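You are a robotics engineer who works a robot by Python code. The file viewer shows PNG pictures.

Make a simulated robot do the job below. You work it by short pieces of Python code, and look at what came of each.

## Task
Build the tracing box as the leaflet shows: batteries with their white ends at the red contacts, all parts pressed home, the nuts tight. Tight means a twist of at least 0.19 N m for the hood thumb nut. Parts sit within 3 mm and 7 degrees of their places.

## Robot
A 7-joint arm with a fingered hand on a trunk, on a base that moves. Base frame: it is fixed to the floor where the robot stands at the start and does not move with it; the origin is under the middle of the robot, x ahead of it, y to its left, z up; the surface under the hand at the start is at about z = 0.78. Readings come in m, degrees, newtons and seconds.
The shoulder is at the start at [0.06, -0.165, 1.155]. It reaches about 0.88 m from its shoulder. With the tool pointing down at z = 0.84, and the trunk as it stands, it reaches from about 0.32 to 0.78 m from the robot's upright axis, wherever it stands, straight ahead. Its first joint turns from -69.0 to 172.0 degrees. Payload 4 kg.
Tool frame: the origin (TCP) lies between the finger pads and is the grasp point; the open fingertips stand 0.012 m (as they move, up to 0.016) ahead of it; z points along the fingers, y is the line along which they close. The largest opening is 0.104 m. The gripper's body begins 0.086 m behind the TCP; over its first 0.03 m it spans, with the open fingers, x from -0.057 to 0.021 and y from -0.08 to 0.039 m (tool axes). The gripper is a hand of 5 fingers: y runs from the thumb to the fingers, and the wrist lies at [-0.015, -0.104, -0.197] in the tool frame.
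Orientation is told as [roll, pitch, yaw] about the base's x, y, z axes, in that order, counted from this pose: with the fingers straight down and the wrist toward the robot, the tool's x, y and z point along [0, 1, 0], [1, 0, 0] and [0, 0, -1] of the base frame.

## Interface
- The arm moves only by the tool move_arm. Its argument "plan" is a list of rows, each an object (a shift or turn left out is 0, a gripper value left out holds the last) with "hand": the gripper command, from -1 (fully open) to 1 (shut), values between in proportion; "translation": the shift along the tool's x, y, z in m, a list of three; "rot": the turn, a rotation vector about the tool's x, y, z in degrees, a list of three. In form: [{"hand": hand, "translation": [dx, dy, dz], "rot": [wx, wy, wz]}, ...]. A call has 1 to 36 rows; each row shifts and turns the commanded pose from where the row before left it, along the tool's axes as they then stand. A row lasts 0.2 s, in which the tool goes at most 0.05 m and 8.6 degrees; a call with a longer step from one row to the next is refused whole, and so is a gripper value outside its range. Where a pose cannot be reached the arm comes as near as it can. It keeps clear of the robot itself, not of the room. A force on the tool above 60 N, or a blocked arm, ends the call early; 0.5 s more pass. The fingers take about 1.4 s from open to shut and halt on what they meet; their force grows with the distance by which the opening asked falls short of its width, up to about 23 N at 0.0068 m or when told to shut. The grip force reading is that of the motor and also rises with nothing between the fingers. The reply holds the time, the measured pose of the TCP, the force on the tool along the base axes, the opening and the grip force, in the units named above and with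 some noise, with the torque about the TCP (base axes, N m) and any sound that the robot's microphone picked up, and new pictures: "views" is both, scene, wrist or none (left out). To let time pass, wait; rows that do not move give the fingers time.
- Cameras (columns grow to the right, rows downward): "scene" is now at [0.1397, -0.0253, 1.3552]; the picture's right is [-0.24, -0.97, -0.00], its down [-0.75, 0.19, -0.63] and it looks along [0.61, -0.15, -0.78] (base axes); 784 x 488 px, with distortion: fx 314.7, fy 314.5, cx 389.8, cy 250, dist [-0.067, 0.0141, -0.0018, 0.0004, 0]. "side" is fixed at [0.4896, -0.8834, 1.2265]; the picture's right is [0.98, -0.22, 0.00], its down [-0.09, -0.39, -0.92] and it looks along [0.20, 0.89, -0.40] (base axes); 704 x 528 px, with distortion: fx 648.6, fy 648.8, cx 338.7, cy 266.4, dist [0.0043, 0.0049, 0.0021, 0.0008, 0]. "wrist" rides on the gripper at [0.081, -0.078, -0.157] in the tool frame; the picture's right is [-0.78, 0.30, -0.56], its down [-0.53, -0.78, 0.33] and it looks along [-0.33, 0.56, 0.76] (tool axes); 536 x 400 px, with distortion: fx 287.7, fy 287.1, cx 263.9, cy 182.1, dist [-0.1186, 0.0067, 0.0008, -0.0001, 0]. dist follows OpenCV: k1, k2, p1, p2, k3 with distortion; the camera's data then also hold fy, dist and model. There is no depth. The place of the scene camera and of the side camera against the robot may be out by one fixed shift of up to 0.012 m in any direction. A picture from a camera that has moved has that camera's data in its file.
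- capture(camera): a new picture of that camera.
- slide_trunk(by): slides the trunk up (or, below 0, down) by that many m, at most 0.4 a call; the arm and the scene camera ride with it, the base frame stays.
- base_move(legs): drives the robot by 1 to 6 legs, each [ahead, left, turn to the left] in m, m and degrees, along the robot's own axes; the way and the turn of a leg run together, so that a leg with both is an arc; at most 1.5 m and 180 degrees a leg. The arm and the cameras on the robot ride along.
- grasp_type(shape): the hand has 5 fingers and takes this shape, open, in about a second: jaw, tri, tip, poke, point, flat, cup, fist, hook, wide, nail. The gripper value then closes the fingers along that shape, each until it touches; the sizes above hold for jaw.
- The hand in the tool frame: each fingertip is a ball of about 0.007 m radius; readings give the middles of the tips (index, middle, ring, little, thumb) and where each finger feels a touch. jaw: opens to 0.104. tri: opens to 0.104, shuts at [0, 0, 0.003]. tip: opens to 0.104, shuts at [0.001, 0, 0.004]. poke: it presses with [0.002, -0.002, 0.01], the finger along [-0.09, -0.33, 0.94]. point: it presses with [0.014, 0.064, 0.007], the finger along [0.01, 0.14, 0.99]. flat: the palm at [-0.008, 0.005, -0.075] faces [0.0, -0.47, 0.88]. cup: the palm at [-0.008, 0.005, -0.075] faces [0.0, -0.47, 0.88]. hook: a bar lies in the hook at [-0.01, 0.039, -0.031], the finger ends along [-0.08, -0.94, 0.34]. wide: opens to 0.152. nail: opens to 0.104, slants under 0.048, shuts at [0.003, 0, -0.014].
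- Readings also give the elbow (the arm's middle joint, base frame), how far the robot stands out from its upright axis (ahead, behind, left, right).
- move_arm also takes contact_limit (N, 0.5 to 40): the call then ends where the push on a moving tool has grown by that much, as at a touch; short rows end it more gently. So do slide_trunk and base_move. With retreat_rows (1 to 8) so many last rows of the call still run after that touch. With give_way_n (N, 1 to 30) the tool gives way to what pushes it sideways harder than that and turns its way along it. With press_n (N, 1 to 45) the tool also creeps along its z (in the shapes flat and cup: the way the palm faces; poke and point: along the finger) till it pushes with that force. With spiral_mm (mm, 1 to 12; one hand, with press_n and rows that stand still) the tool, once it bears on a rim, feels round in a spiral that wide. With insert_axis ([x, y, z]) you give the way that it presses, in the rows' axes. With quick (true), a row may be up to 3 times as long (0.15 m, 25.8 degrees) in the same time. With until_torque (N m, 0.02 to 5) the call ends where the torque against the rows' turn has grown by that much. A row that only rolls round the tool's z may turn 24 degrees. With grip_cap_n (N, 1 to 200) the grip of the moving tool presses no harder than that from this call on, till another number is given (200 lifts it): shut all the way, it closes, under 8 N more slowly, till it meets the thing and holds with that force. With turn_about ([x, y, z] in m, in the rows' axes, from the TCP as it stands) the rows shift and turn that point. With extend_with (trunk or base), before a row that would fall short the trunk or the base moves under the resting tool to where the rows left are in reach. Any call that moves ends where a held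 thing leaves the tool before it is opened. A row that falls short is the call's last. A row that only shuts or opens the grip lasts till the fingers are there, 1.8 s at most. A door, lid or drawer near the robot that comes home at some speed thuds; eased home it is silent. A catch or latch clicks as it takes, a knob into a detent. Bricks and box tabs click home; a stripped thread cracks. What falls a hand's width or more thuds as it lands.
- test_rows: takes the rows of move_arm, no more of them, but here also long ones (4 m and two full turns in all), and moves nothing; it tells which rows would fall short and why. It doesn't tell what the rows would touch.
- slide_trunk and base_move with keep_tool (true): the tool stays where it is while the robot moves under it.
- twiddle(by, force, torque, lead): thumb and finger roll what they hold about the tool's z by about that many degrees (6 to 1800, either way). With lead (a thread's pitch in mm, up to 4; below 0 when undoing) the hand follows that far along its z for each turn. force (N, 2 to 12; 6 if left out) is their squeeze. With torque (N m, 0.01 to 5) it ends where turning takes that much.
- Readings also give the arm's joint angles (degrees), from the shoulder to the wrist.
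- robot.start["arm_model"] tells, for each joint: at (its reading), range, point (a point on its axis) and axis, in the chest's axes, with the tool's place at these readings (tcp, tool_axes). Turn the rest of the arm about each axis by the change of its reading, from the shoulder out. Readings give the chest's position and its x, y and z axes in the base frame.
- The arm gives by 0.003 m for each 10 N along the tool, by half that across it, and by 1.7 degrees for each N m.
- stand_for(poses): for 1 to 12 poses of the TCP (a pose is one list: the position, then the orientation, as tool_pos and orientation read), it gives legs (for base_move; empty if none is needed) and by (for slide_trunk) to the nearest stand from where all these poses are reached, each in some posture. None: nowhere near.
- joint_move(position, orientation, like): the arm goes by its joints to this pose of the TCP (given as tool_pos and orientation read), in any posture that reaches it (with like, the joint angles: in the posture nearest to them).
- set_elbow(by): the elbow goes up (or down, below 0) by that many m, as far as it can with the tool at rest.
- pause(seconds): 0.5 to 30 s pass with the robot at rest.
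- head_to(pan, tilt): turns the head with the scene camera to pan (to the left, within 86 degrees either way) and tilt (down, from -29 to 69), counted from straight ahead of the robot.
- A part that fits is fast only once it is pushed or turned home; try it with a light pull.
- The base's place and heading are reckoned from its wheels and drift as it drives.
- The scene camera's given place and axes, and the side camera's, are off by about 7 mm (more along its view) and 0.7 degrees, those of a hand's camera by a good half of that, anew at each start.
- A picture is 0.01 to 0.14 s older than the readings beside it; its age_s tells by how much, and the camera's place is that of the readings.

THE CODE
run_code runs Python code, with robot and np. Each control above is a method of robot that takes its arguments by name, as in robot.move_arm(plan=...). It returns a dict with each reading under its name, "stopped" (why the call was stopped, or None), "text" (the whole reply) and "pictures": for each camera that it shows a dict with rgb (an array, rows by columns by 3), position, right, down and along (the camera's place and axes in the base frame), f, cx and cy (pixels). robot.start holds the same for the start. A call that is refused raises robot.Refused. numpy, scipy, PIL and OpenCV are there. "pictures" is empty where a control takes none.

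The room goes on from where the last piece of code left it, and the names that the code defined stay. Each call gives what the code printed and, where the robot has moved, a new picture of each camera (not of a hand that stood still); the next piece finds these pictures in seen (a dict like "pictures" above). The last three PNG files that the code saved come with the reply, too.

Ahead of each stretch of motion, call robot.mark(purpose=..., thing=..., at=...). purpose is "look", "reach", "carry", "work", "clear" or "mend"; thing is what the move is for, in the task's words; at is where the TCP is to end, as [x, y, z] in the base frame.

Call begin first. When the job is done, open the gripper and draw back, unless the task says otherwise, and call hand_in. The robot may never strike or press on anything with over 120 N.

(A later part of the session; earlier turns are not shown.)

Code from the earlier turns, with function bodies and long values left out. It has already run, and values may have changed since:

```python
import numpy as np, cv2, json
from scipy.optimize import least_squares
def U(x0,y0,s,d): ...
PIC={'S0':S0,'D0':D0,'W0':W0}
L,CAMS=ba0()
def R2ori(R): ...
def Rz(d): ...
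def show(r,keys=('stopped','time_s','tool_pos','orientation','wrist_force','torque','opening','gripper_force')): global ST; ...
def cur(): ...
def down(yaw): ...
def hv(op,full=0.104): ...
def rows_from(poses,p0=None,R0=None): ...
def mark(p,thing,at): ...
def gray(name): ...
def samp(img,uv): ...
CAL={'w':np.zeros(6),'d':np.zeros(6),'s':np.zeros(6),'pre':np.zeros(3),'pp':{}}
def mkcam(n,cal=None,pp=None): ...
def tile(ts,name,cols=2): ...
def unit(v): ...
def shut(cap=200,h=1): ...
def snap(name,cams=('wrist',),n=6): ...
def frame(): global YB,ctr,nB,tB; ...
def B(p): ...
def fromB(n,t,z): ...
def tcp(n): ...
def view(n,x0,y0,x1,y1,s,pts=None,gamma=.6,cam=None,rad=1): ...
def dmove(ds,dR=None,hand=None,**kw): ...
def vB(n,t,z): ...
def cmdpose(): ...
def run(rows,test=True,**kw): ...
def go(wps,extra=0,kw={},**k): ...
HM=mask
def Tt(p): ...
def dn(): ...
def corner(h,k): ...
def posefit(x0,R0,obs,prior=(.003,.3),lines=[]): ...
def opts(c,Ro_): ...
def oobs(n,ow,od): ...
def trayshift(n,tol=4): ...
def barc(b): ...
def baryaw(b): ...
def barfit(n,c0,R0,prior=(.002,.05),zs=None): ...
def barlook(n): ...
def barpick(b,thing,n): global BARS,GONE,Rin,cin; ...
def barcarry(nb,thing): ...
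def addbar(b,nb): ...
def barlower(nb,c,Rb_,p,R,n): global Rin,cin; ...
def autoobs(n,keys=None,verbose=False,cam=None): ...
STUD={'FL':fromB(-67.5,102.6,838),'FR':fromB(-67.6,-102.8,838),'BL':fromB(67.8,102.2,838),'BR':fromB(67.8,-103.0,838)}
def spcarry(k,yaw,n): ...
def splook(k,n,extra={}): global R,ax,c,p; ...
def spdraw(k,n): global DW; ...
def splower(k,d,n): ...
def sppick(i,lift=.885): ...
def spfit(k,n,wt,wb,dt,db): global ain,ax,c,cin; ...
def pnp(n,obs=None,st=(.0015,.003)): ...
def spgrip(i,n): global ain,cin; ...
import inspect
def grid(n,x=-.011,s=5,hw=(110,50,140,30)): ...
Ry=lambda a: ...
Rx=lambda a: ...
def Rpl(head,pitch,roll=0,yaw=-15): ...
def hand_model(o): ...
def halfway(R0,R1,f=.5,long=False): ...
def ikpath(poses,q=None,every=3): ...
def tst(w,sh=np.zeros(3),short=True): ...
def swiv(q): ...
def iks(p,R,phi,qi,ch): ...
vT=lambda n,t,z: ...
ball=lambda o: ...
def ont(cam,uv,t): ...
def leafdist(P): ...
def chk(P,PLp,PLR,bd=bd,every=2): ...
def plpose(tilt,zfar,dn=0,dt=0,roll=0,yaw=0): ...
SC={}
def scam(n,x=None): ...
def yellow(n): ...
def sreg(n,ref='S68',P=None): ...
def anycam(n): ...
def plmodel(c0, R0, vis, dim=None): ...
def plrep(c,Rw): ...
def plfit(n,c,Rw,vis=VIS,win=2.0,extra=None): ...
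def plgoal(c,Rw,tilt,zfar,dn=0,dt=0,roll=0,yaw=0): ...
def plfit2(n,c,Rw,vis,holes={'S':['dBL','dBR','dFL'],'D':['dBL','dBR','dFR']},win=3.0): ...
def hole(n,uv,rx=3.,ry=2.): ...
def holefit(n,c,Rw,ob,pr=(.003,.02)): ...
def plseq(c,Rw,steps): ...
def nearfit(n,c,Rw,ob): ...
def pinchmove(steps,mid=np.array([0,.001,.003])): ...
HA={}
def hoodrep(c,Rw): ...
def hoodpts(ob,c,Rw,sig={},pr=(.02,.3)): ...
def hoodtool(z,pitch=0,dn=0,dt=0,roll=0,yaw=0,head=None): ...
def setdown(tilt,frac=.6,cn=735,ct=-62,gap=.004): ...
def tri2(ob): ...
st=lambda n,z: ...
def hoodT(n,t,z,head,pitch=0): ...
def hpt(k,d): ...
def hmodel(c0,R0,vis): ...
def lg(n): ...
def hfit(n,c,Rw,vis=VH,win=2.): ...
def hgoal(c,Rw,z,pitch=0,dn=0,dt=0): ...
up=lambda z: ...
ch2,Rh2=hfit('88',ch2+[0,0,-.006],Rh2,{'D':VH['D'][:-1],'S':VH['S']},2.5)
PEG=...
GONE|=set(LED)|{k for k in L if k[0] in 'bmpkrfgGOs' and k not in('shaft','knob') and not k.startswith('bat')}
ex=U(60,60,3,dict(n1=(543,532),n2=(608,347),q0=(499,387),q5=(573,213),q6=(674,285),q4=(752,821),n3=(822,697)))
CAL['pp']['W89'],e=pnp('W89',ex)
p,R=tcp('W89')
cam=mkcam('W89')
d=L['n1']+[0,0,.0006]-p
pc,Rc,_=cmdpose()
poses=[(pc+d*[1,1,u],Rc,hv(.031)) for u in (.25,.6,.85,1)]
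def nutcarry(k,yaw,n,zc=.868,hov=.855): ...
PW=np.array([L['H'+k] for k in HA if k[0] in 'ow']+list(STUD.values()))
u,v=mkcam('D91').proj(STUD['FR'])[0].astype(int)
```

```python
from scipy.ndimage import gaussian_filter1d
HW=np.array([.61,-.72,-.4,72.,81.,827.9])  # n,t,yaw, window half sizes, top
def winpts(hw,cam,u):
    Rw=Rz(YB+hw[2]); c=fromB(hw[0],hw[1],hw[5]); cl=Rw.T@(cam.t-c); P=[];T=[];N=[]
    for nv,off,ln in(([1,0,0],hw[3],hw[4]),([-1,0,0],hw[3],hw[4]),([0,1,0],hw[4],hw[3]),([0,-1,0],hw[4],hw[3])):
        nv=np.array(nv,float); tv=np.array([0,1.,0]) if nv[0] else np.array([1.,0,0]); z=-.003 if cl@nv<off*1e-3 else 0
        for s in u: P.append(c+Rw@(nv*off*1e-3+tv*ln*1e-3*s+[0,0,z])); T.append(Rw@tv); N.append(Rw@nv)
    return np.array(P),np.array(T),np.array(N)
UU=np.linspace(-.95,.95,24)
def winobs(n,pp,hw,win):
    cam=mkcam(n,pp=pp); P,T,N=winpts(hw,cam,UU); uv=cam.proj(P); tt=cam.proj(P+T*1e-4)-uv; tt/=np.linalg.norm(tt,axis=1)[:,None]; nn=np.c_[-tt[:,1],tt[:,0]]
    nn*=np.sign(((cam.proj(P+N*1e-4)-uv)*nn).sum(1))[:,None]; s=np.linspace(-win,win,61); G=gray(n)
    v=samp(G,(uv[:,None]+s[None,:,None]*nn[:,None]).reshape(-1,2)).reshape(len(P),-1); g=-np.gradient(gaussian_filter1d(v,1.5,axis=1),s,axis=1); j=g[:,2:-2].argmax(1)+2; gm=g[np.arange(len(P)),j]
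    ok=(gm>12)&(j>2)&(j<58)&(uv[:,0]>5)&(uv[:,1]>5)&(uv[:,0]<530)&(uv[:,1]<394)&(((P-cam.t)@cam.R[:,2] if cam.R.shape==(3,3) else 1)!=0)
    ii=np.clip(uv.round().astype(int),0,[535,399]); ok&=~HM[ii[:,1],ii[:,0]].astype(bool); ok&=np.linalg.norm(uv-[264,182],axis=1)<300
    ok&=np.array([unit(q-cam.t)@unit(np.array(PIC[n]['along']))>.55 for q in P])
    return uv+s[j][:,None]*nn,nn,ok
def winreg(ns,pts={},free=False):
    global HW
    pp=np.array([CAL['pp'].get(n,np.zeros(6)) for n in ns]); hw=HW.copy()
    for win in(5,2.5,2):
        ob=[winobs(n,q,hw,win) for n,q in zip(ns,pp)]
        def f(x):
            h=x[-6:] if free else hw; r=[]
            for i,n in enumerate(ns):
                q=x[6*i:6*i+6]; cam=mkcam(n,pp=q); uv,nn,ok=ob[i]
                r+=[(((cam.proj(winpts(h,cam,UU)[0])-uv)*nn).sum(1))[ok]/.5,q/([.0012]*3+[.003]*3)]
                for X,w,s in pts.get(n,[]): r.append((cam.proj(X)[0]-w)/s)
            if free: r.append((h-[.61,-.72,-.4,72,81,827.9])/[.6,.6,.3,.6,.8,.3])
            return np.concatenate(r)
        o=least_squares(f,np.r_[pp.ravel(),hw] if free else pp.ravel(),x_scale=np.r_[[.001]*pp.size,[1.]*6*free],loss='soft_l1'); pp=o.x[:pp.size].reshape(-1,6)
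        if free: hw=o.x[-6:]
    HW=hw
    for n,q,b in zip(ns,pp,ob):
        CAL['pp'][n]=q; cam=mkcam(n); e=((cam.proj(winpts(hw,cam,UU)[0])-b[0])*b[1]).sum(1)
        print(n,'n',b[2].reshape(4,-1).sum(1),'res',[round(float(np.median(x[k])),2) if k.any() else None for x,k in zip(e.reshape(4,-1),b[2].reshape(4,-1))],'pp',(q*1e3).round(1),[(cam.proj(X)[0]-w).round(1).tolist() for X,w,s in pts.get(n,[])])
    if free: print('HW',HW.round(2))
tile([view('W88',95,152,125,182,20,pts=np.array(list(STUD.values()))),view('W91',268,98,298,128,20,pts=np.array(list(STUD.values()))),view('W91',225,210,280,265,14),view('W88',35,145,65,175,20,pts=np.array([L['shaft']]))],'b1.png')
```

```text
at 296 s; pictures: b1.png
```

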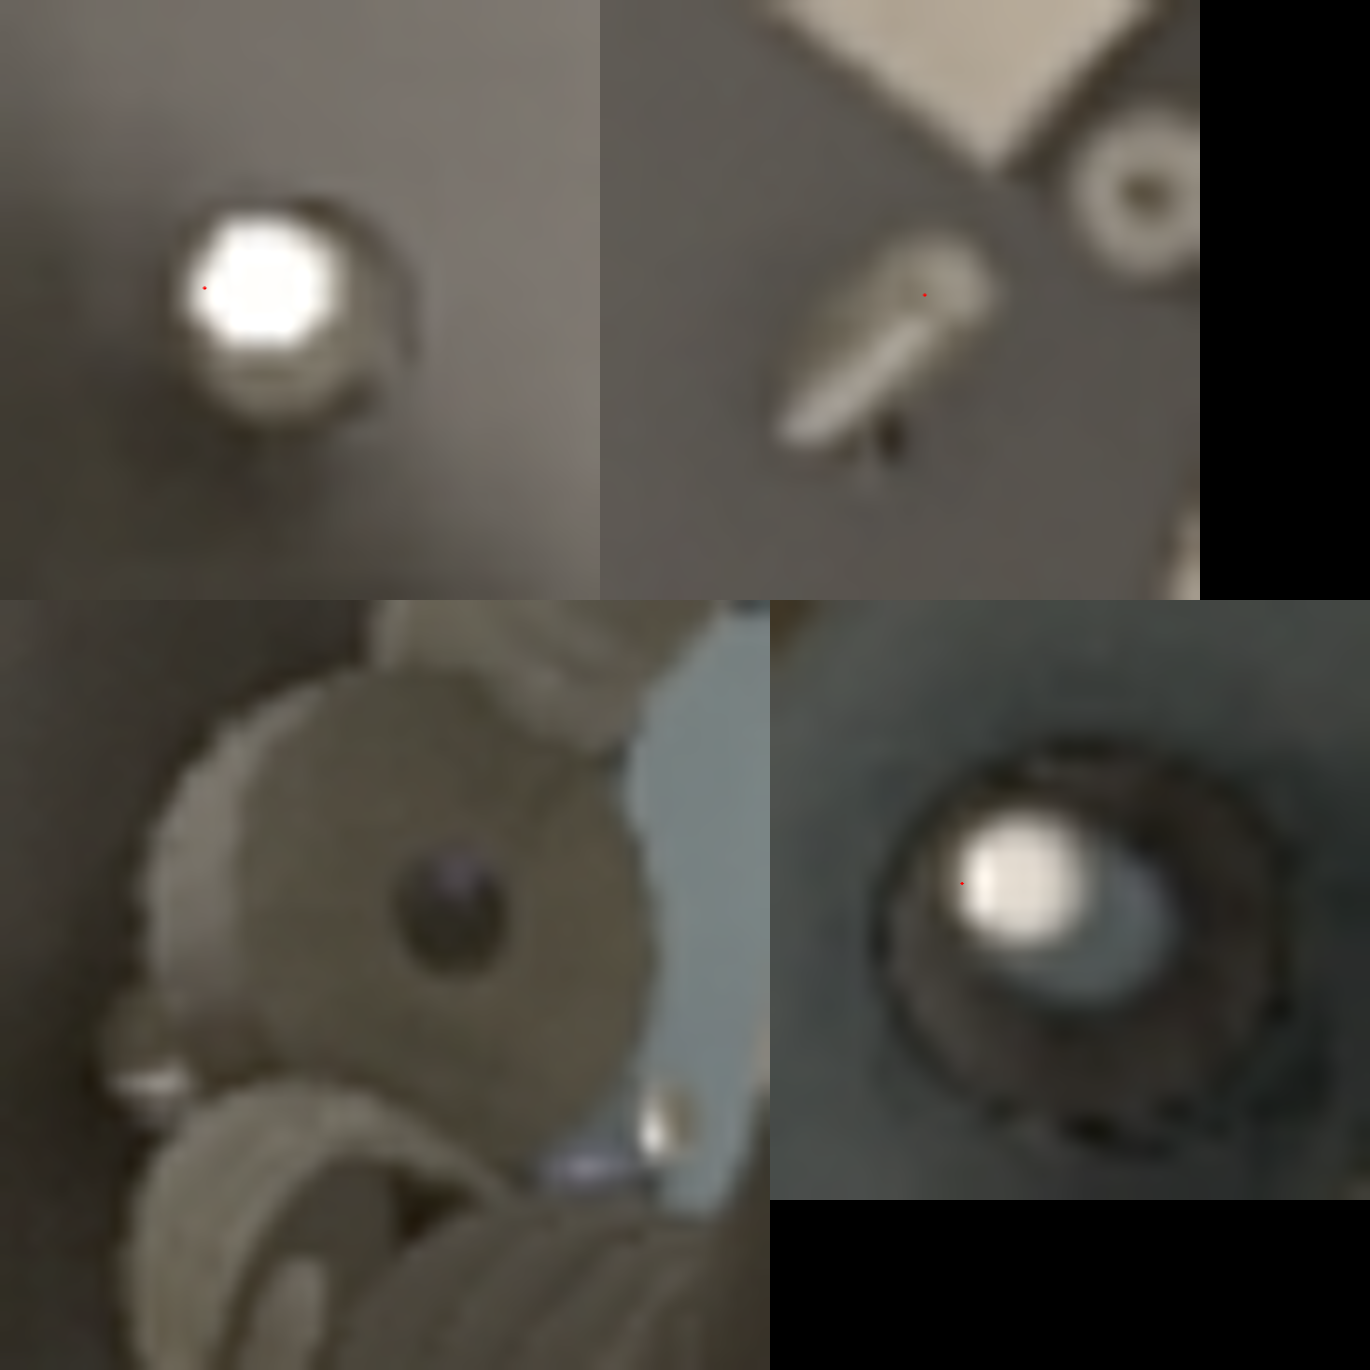

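```python
pts={'W88':[(STUD['FR'],U(95,152,20,dict(a=(260,283)))['a'],.15),(L['shaft'],U(35,145,20,dict(a=(1020-770,880-600)))['a'],.3)],'W91':[(STUD['BR'],U(268,98,20,dict(a=(938-600,285)))['a'],.25)]}
winreg(['W88','W91'],pts,free=True)
def nutpos(n,w,d):
    p,R=tcp('W'+n)
    o=least_squares(lambda x:np.r_[(mkcam('W'+n).proj(x)[0]-w)/.2,(mkcam('D'+n).proj(x)[0]-d)/[.2,.5],(R.T@(x-p))[2]/.001],p,x_scale=.001)
    print('nut top',B(o.x),'in tool',(R.T@(o.x-p)*1e3).round(2),'res',o.fun.round(1),'tcp',B(p),R2ori(R).round(1)); return o.x
u,v=mkcam('D91').proj(STUD['FR'])[0].astype(int)
c=nutpos('91',U(225,210,14,dict(a=(453,910-600)))['a'],U(u-25,v-30,15,dict(a=(1468-1080,294)))['a'])
print('stud',B(STUD['FR']))
def ring(c,r,n=36): a=np.linspace(0,2*np.pi,n,endpoint=False); return c+r*np.c_[np.cos(a),np.sin(a),0*a]
PW=np.vstack([ring(c,.012),ring(c-[0,0,.012],.012),ring(STUD['FR'],.0025,12),ring(STUD['FR']-[0,0,.0101],.0025,12)])
tile([view('W91',225,210,280,265,14,pts=PW),view('D91',u-25,v-30,u+25,v+20,15,pts=PW)],'b1.png')
```

```text
W88 n [10 16 14 24] res [0.06, -0.0, -0.02, 0.01] pp [ 0.9 -1.7 -0.4 -2.4 -0.4 -2.3] [[0.1, 0.0], [-0.2, 0.1]]
W91 n [23 22 19 24] res [-0.01, -0.03, 0.0, -0.06] pp [ 0.1  1.4 -1.2  0.9  0.8 -2.2] [[1.1, 0.2]]
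HW [  0.7   -0.38  -0.49  72.11  80.93 828.07]
nut top [ -66.47 -101.45  856.45] in tool [ 0.36  0.58 -1.18] res [-0.1  0.4  0.9 -0.  -1.2] tcp [ -67.08 -101.77  855.27] [  0.2   0.3 -20.3]
stud [ -67.6 -102.8  838. ]
at 296 s; pictures: b1.png
```

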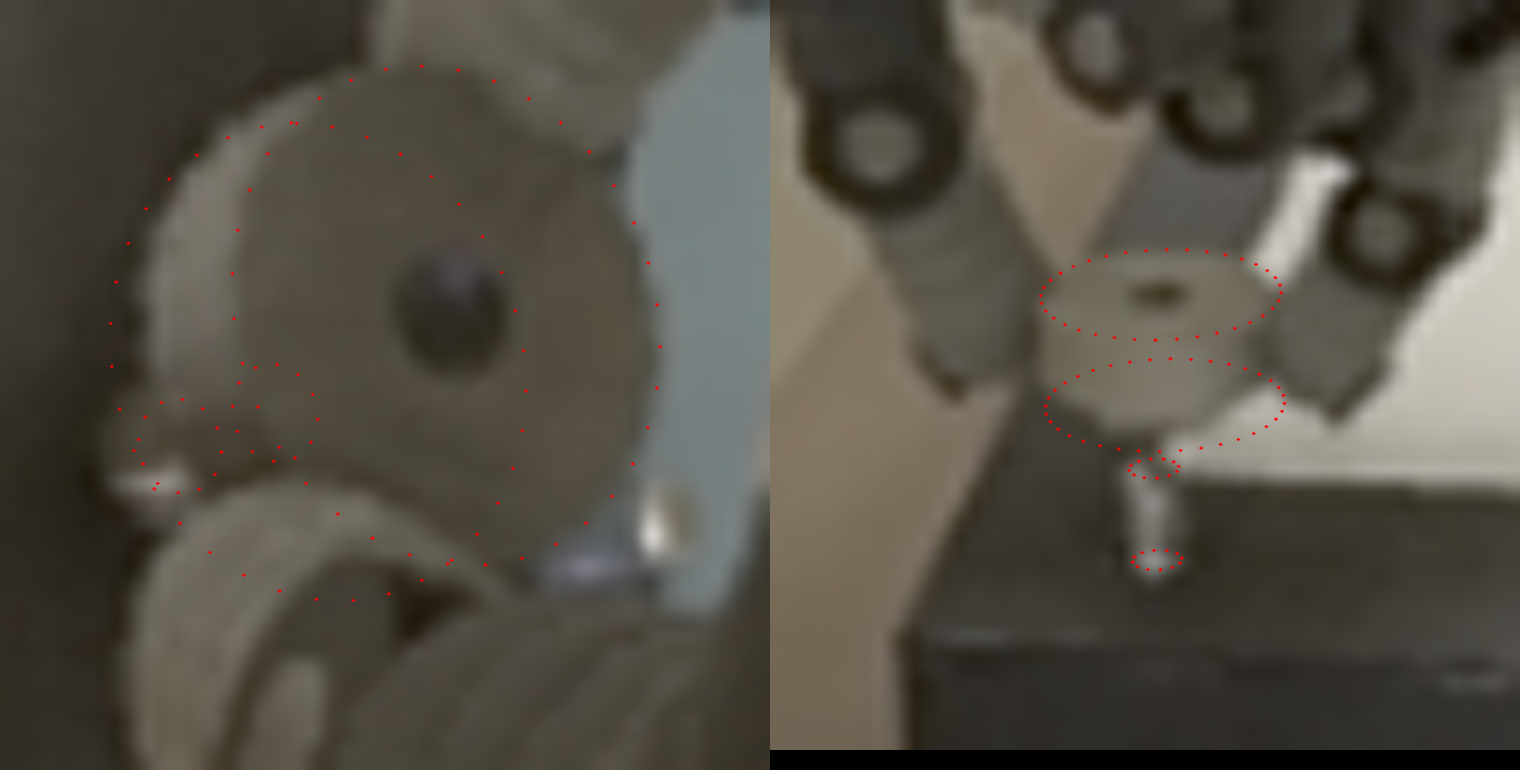

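```python
r=dmove([vB(-1.1,-1.3,-2),vB(0,0,-2)]+[vB(0,0,-1.2)]*10,contact_limit=2.5)
def nutlook(k,n,w=None):
    snap(n,('wrist','side')); winreg(['W'+n]); p,R=tcp('W'+n); print('tcp',B(p))
    u,v=mkcam('D'+n).proj(STUD[k])[0].astype(int)
    PW=np.vstack([ring(STUD[k],.0025,12),ring(STUD[k]-[0,0,.0101],.0025,12)])
    tile([view('W'+n,225,205,290,270,12,pts=PW),view('D'+n,u-25,v-30,u+25,v+20,15,pts=PW)],'b1.png'); return u,v
u,v=nutlook('FR','92')
```

```text
stopped=stopped in row 10: the force on the tool changed by as much as was asked; the commanded pose now lies on the row's line, as far along as the tool got | time_s=298.8 | tool_pos=[0.5834, 0.0275, 0.8435] | orientation=[0.4, 0.3, -20.2] | wrist_force=[0.8, 0.6, 0.3] | torque=[-0.01, -0.02, -0.03] | opening=0.0209 | gripper_force=7.3
    touch : [[-0.0003, 0.0128, 0.0036], None, None, None, [-0.0007, -0.0121, 0.003]]
    joints allow a turn about the tool's z of : [270.0, -80.0]
    stopped in row 10 : the force on the tool changed by as much as was asked; the commanded pose now lies on the row's line, as far along as the tool got
    B [ -68.91 -103.52  843.5 ] tips [0.0003, 0.0173, 0.004] [0.0008, -0.0172, 0.0027]
W92 n [20 21 15 24] res [0.01, -0.02, -0.0, -0.03] pp [ 0.8  0.1 -0.4 -0.7  0.  -0.2] []
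tcp [ -68.19 -103.15  843.08]
at 299 s; pictures: scene, wrist, side, b1.png
```

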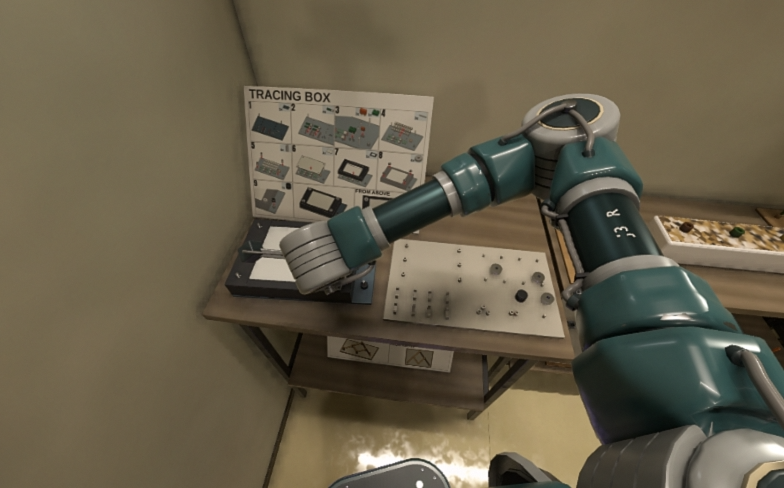

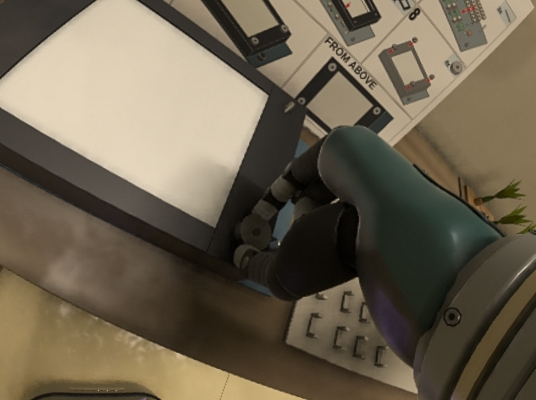

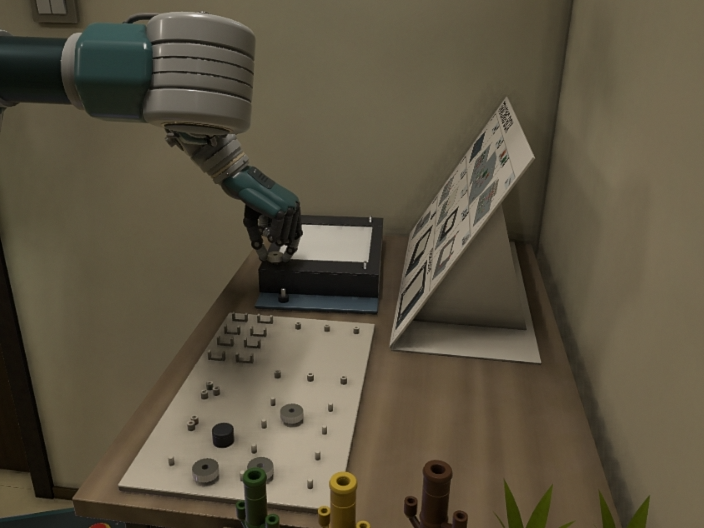

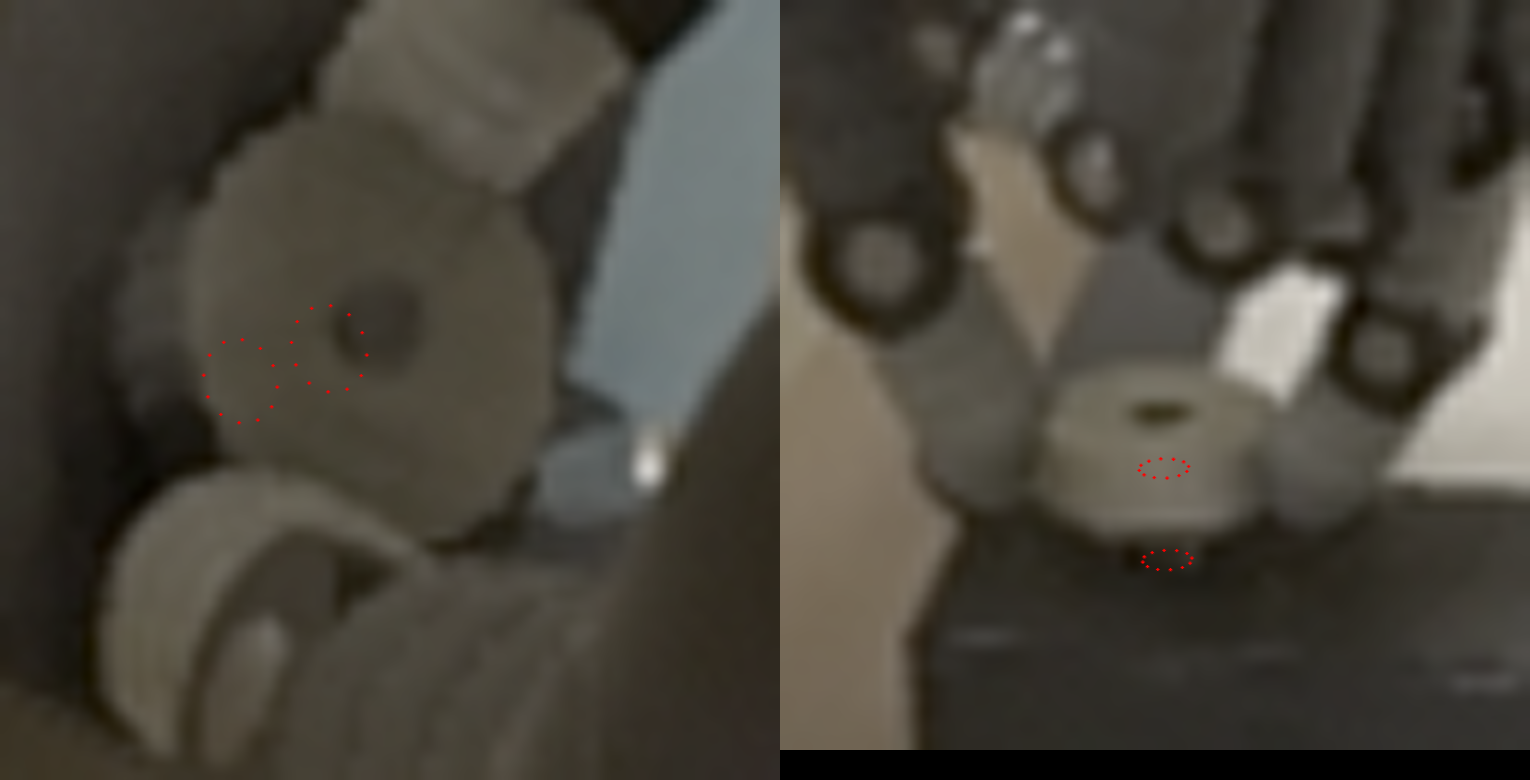

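```python
mark('work','thumb nut',np.r_[STUD['FR'][:2],.840])
r=show(robot.twiddle(by=720,force=6,torque=.26,lead=.8)); print(r['text'][:100]); print(ST['fingertips'])
u,v=nutlook('FR','93')
```

```text
stopped=None | time_s=334.8 | tool_pos=[0.5829, 0.0268, 0.8425] | orientation=[0.0, 0.2, -20.1] | wrist_force=[0.3, 0.1, 0.1] | torque=[0.0, -0.06, 0.02] | opening=0.0263 | gripper_force=0.2
    fingers rolled : 722.0
    strokes : 18
time_s: 334.8
tool_pos: [0.5829, 0.0268, 0.8425]
orientation: [0.0, 0.2, -20.1]
wrist_force: [0.3, 0
[[0.0079, 0.0209, 0.0043], [-0.0074, -0.0026, -0.0508], [-0.0248, -0.006, -0.0586], [-0.0356, -0.0071, -0.0666], [-0.0076, -0.0201, 0.0024]]
W93 n [19 21 13 24] res [0.0, -0.06, -0.01, -0.0] pp [ 0.9  0.3 -0.7  0.3  0.6 -1.9] []
tcp [ -68.45 -103.74  841.83]
at 335 s; pictures: scene, wrist, side, b1.png
```

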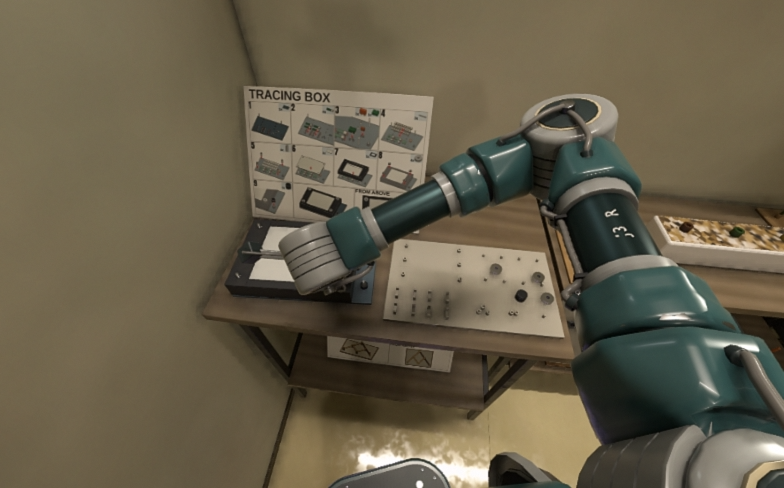

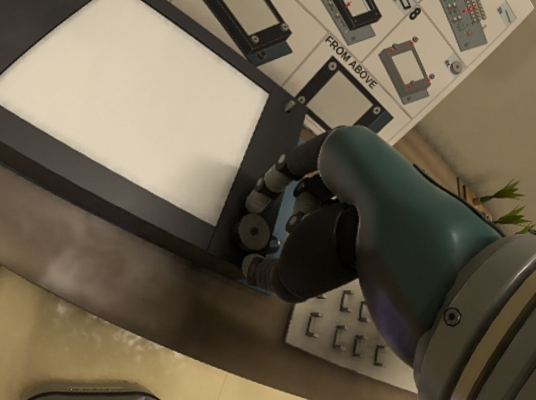

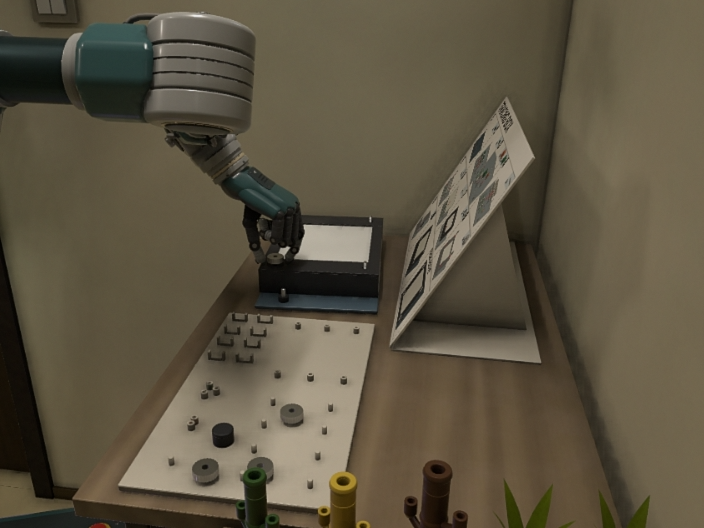

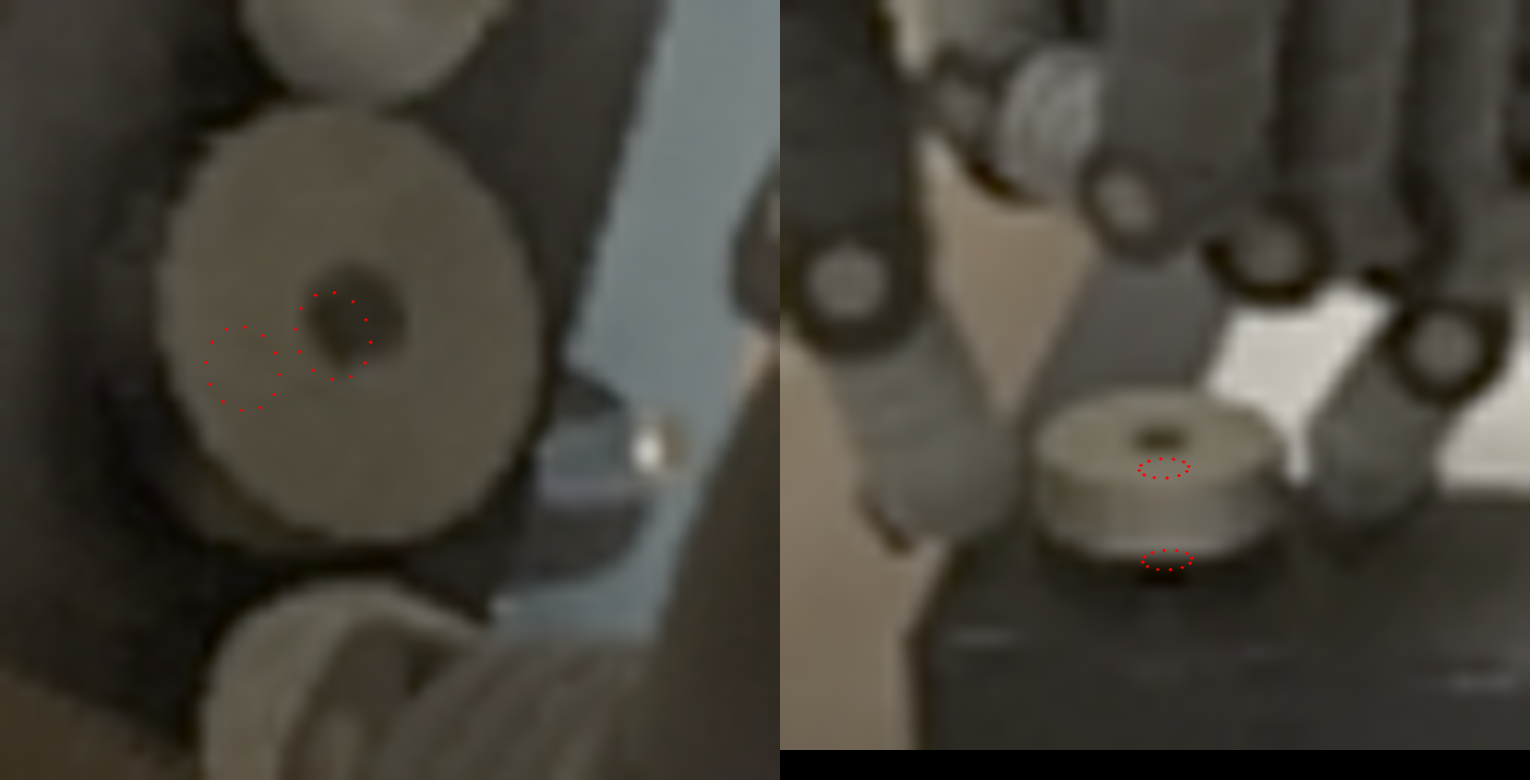

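```python
c=nutpos('93',U(225,205,12,dict(a=(355,317)))['a'],U(u-25,v-30,15,dict(a=(1160-780,439)))['a'])
dmove([vB(.7,.7,-.3)],grip_cap_n=200)
r=show(robot.twiddle(by=720,force=7,torque=.26,lead=.8)); print(ST['fingertips'])
u,v=nutlook('FR','94')
```

```text
nut top [ -67.69 -101.99  841.62] in tool [1.79 0.67 0.21] res [-0.1  0.4  0.9 -1.   0.2] tcp [ -68.45 -103.74  841.83] [  0.    0.2 -20.2]
stopped=None | time_s=335.5 | tool_pos=[0.5846, 0.0273, 0.8431] | orientation=[0.0, 0.2, -20.1] | wrist_force=[0.9, -1.3, -0.7] | torque=[0.02, 0.05, 0.02] | opening=0.0288 | gripper_force=0.1
    joints allow a turn about the tool's z of : [270.0, -80.0]
    B [ -67.71 -103.35  843.1 ] tips [0.0001, 0.0214, 0.0037] [-0.0006, -0.0229, 0.0026]
stopped=it turns too hard, or the strokes slip, at about 0.16 N m | time_s=386.5 | tool_pos=[0.5887, 0.0065, 0.8313] | orientation=[1.4, -0.5, 125.2] | wrist_force=[-1.2, -2.0, -0.9] | torque=[-0.01, -0.01, 0.08] | opening=0.0341 | gripper_force=0.0
    mean force : [-0.26, -1.0, 0.01]
    touch : [[-0.0033, 0.0291, 0.0043], None, None, None, None]
    fingers rolled : 569.0
    strokes : 11
[[0.0001, 0.0214, 0.0037], [-0.0091, -0.0042, -0.046], [-0.0251, -0.0078, -0.0552], [-0.0355, -0.0081, -0.0615], [0.0004, -0.0249, 0.0035]]
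W94 n [0 0 0 0] res [None, None, None, None] pp [0. 0. 0. 0. 0. 0.] []
tcp [ -57.63 -122.01  831.3 ]
at 387 s; pictures: scene, wrist, side, b1.png
```

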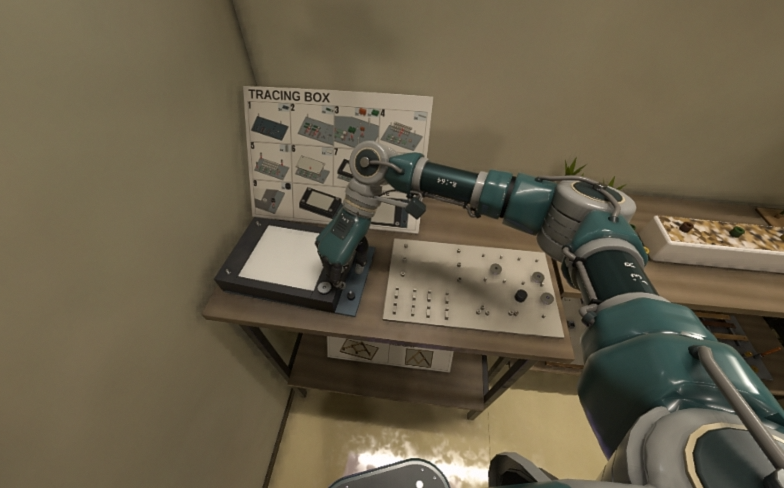

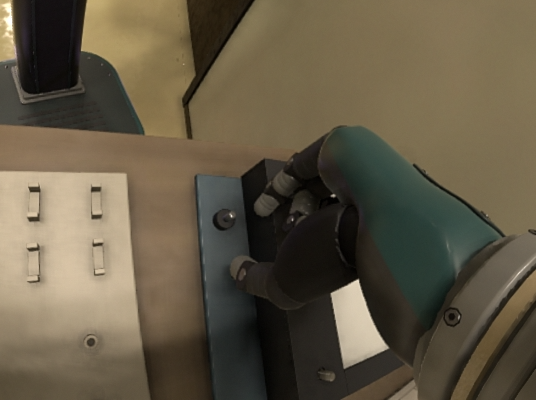

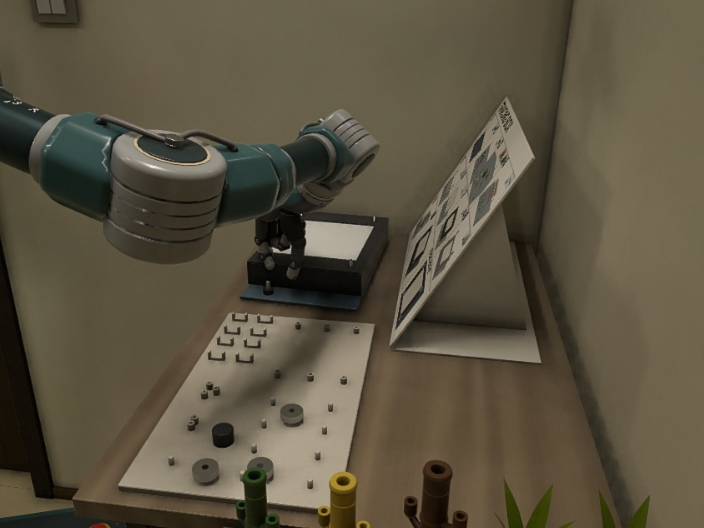

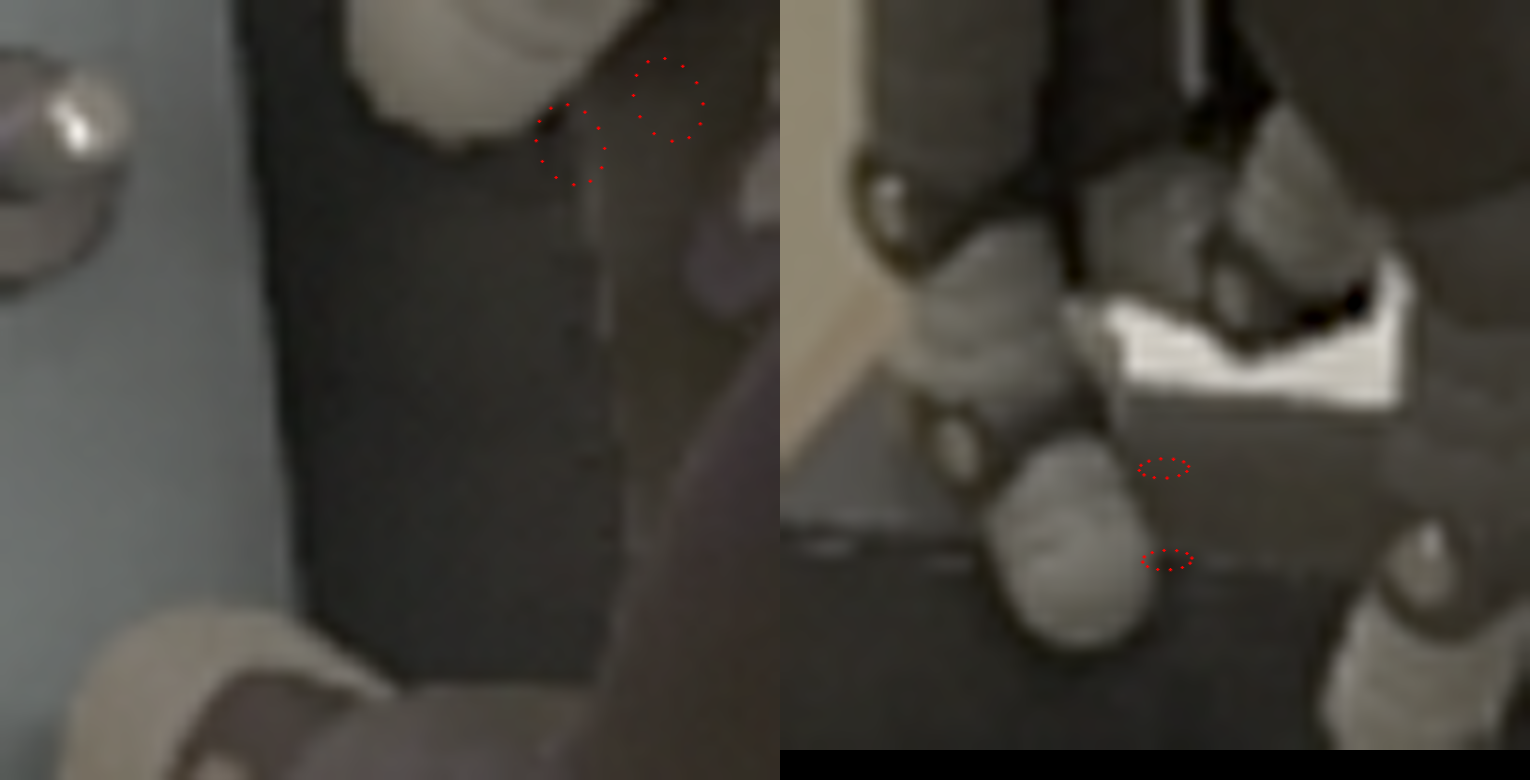

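```python
print(r['text'])
snap('94',('scene',)); SC['S94']=SC['S88'].copy()
tile([view('S94',195,195,415,335,7)],'b1.png'); tile([view('D94',230,195,410,320,8)],'b2.png'); tile([view('W94',150,120,420,400,4,gamma=.5)],'b3.png')
```

```text
time_s: 386.5
tool_pos: [0.5887, 0.0065, 0.8313]
orientation: [1.4, -0.5, 125.2]
wrist_force: [-1.2, -2.0, -0.9]
mean force: [-0.26, -1.0, 0.01]
torque: [-0.01, -0.01, 0.08]
opening: 0.0341
gripper_force: 0.0
shape: tip
fingertips: [[0.0001, 0.0214, 0.0037], [-0.0091, -0.0042, -0.046], [-0.0251, -0.0078, -0.0552], [-0.0355, -0.0081, -0.0615], [0.0004, -0.0249, 0.0035]]
touch: [[-0.0033, 0.0291, 0.0043], -, -, -, -]
joint angles: [70.3, 33.6, -80.2, 85.5, -69.3, 79.6, 101.8]
elbow: [0.4478, -0.3022, 1.049]
trunk travel left (down, up): [-0.64, 0.27]
robot x, y, heading: [0.1095, 0.0341, 0.0]
stands out: [0.619, 0.24, 0.24, 0.412]
chest position: [0.1116, 0.0316, 1.1443]
chest axes: [[1.0, -0.0014, -0.0027], [0.0014, 1.0, 0.0024], [0.0027, -0.0024, 1.0]]
head pan, tilt: [-14.1, 50.8]
fingers rolled: 569.0
strokes: 11
stopped: it turns too hard, or the strokes slip, at about 0.16 N m
at 387 s; pictures: b1.png, b2.png, b3.png
```

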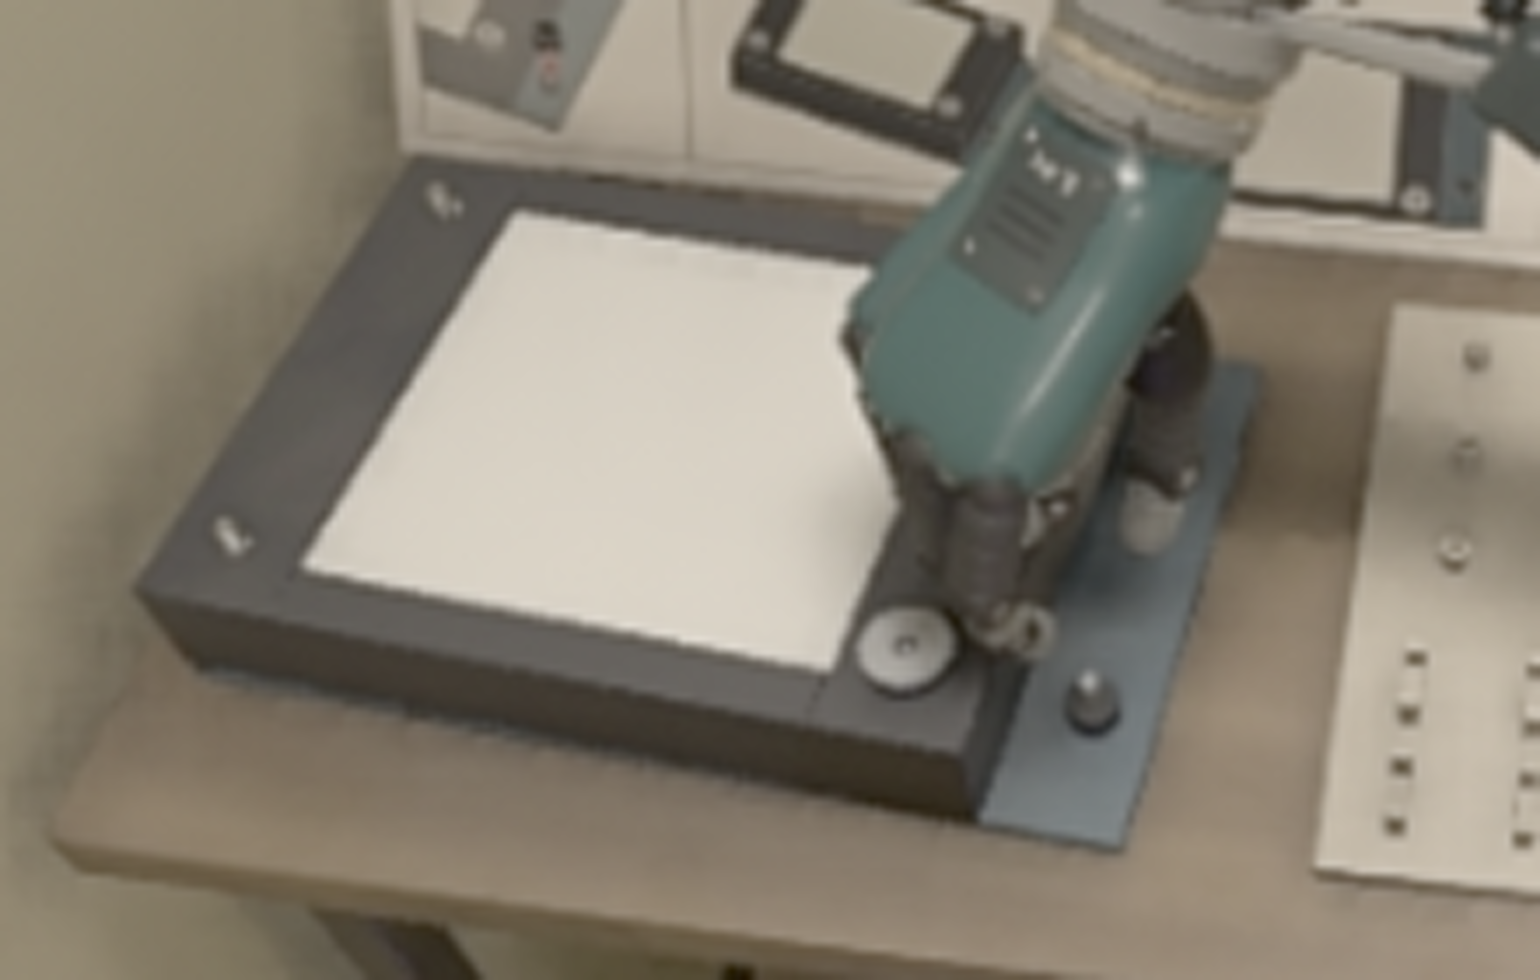

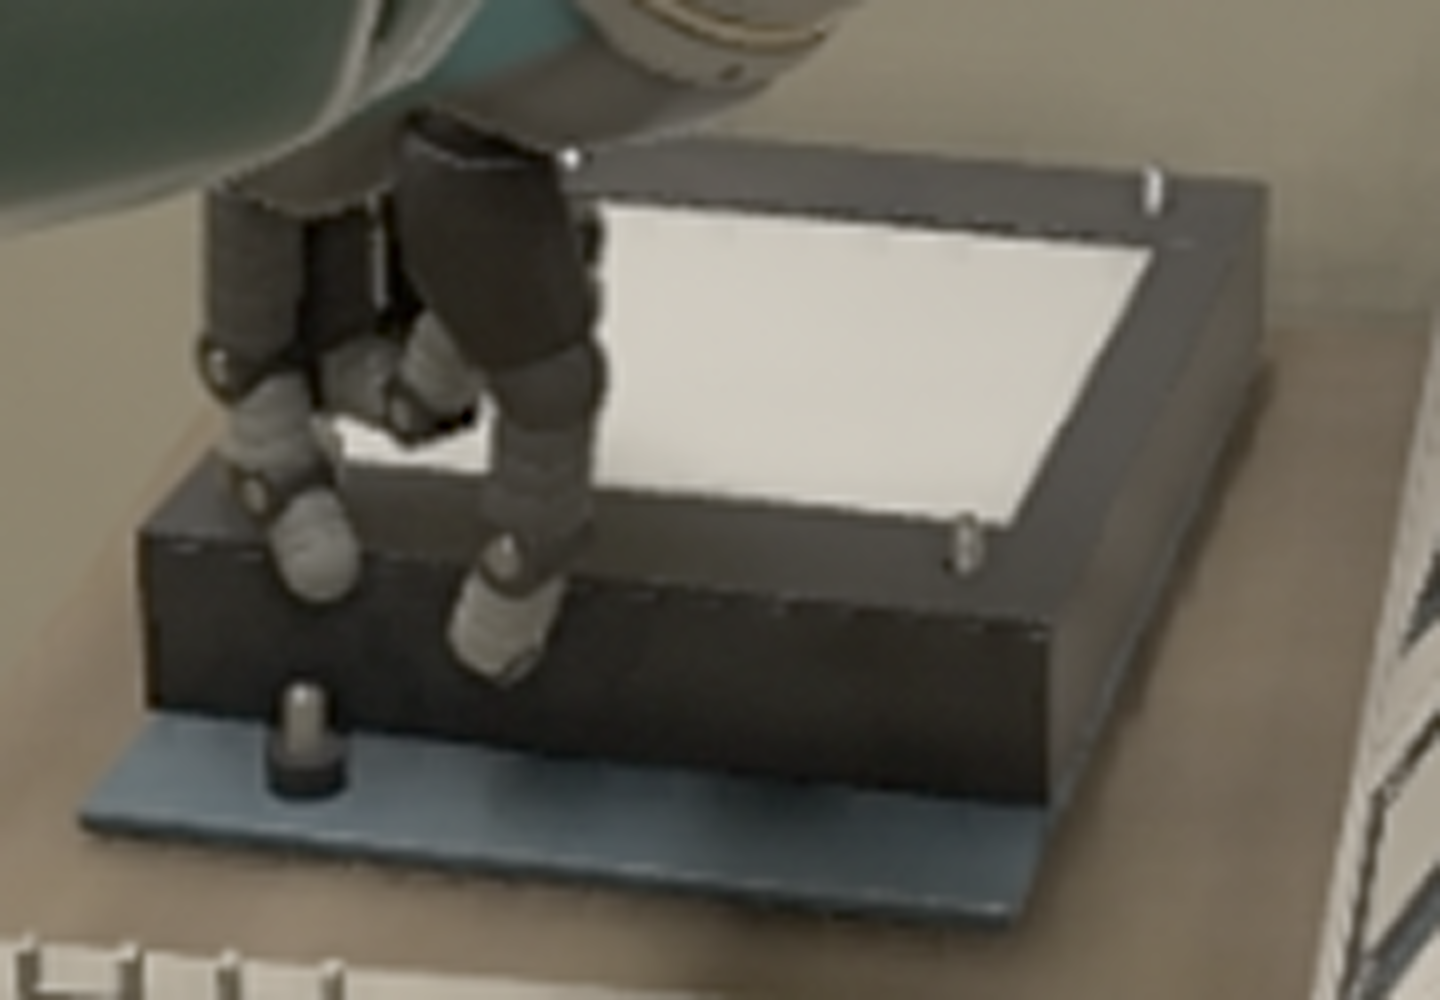

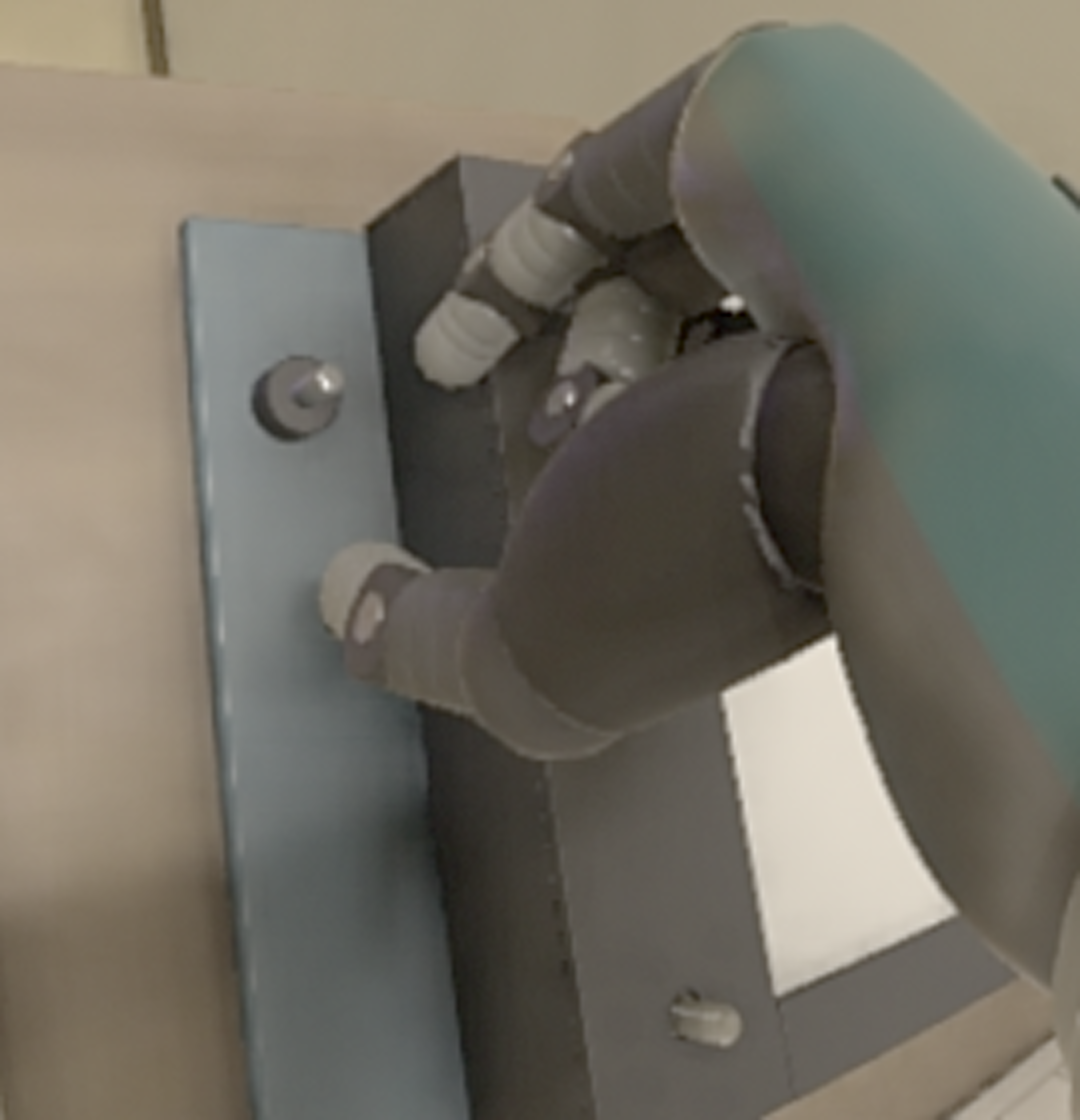

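```python
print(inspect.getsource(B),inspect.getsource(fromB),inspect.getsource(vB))
OLD=dict(YB=YB,o=fromB(0,0,0)); SB={k:B(v) for k,v in STUD.items()}; LB={k:B(L[k]) for k in('shaft','cFL','cFR','cBL','cBR')}
Rw0=Rz(HW[2]); HB={k:Rw0@HA[k]*1e3+[HW[0],HW[1],HW[5]] for k in HA}
MB={**{'s'+k:v for k,v in SB.items()},**LB,**HB}
def boxfit(ob,x0):
    def pt(x,k): return OLD['o']+Rz(OLD['YB'])@np.r_[x[:2],0]*1e-3+Rz(OLD['YB']+x[2])@MB[k]*1e-3
    def f(x): return np.concatenate([(anycam(m).proj(pt(x,k))[0]-uv) for m in ob for k,uv in ob[m].items()])
    o=least_squares(f,x0,loss='soft_l1',f_scale=.4); print(o.x.round(2),o.fun.round(1)); return o.x
ob={'S94':U(195,195,7,dict(sFL=(222,526),sBL=(434,188),shaft=(1088,680),oFL=(133,588),oBL=(412,154),oFR=(965,757),wFL=(301,568),wFR=(831,672),cFR=(1122,850),cBR=(1263,371))),
    'D94':U(230,195,8,dict(sBL=(1153,168),sBR=(966,519),shaft=(305,688),oFR=(139,531),oBR=(1050,621),oBL=(1267,184),wBR=(1012,525),cFR=(80,815),cBR=(1022,911)))}
bx=boxfit(ob,[0,0,-7.])
for k in MB: pass
print('fingertips in old B',[B(cur()[0]+cur()[1]@np.array(ST['fingertips'][i])) for i in(0,4)])
```

```text
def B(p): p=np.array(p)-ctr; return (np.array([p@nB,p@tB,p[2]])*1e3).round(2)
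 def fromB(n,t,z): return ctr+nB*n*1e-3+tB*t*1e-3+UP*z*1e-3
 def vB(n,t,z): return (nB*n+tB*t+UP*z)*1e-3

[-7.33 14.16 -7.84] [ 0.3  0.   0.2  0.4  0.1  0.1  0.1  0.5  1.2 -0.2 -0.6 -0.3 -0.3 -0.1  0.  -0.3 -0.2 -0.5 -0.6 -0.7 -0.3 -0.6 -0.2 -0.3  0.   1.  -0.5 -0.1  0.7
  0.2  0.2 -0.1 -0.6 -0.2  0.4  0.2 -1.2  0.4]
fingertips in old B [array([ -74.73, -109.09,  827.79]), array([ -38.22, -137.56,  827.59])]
at 387 s; pictures: none, as the robot has not moved
```

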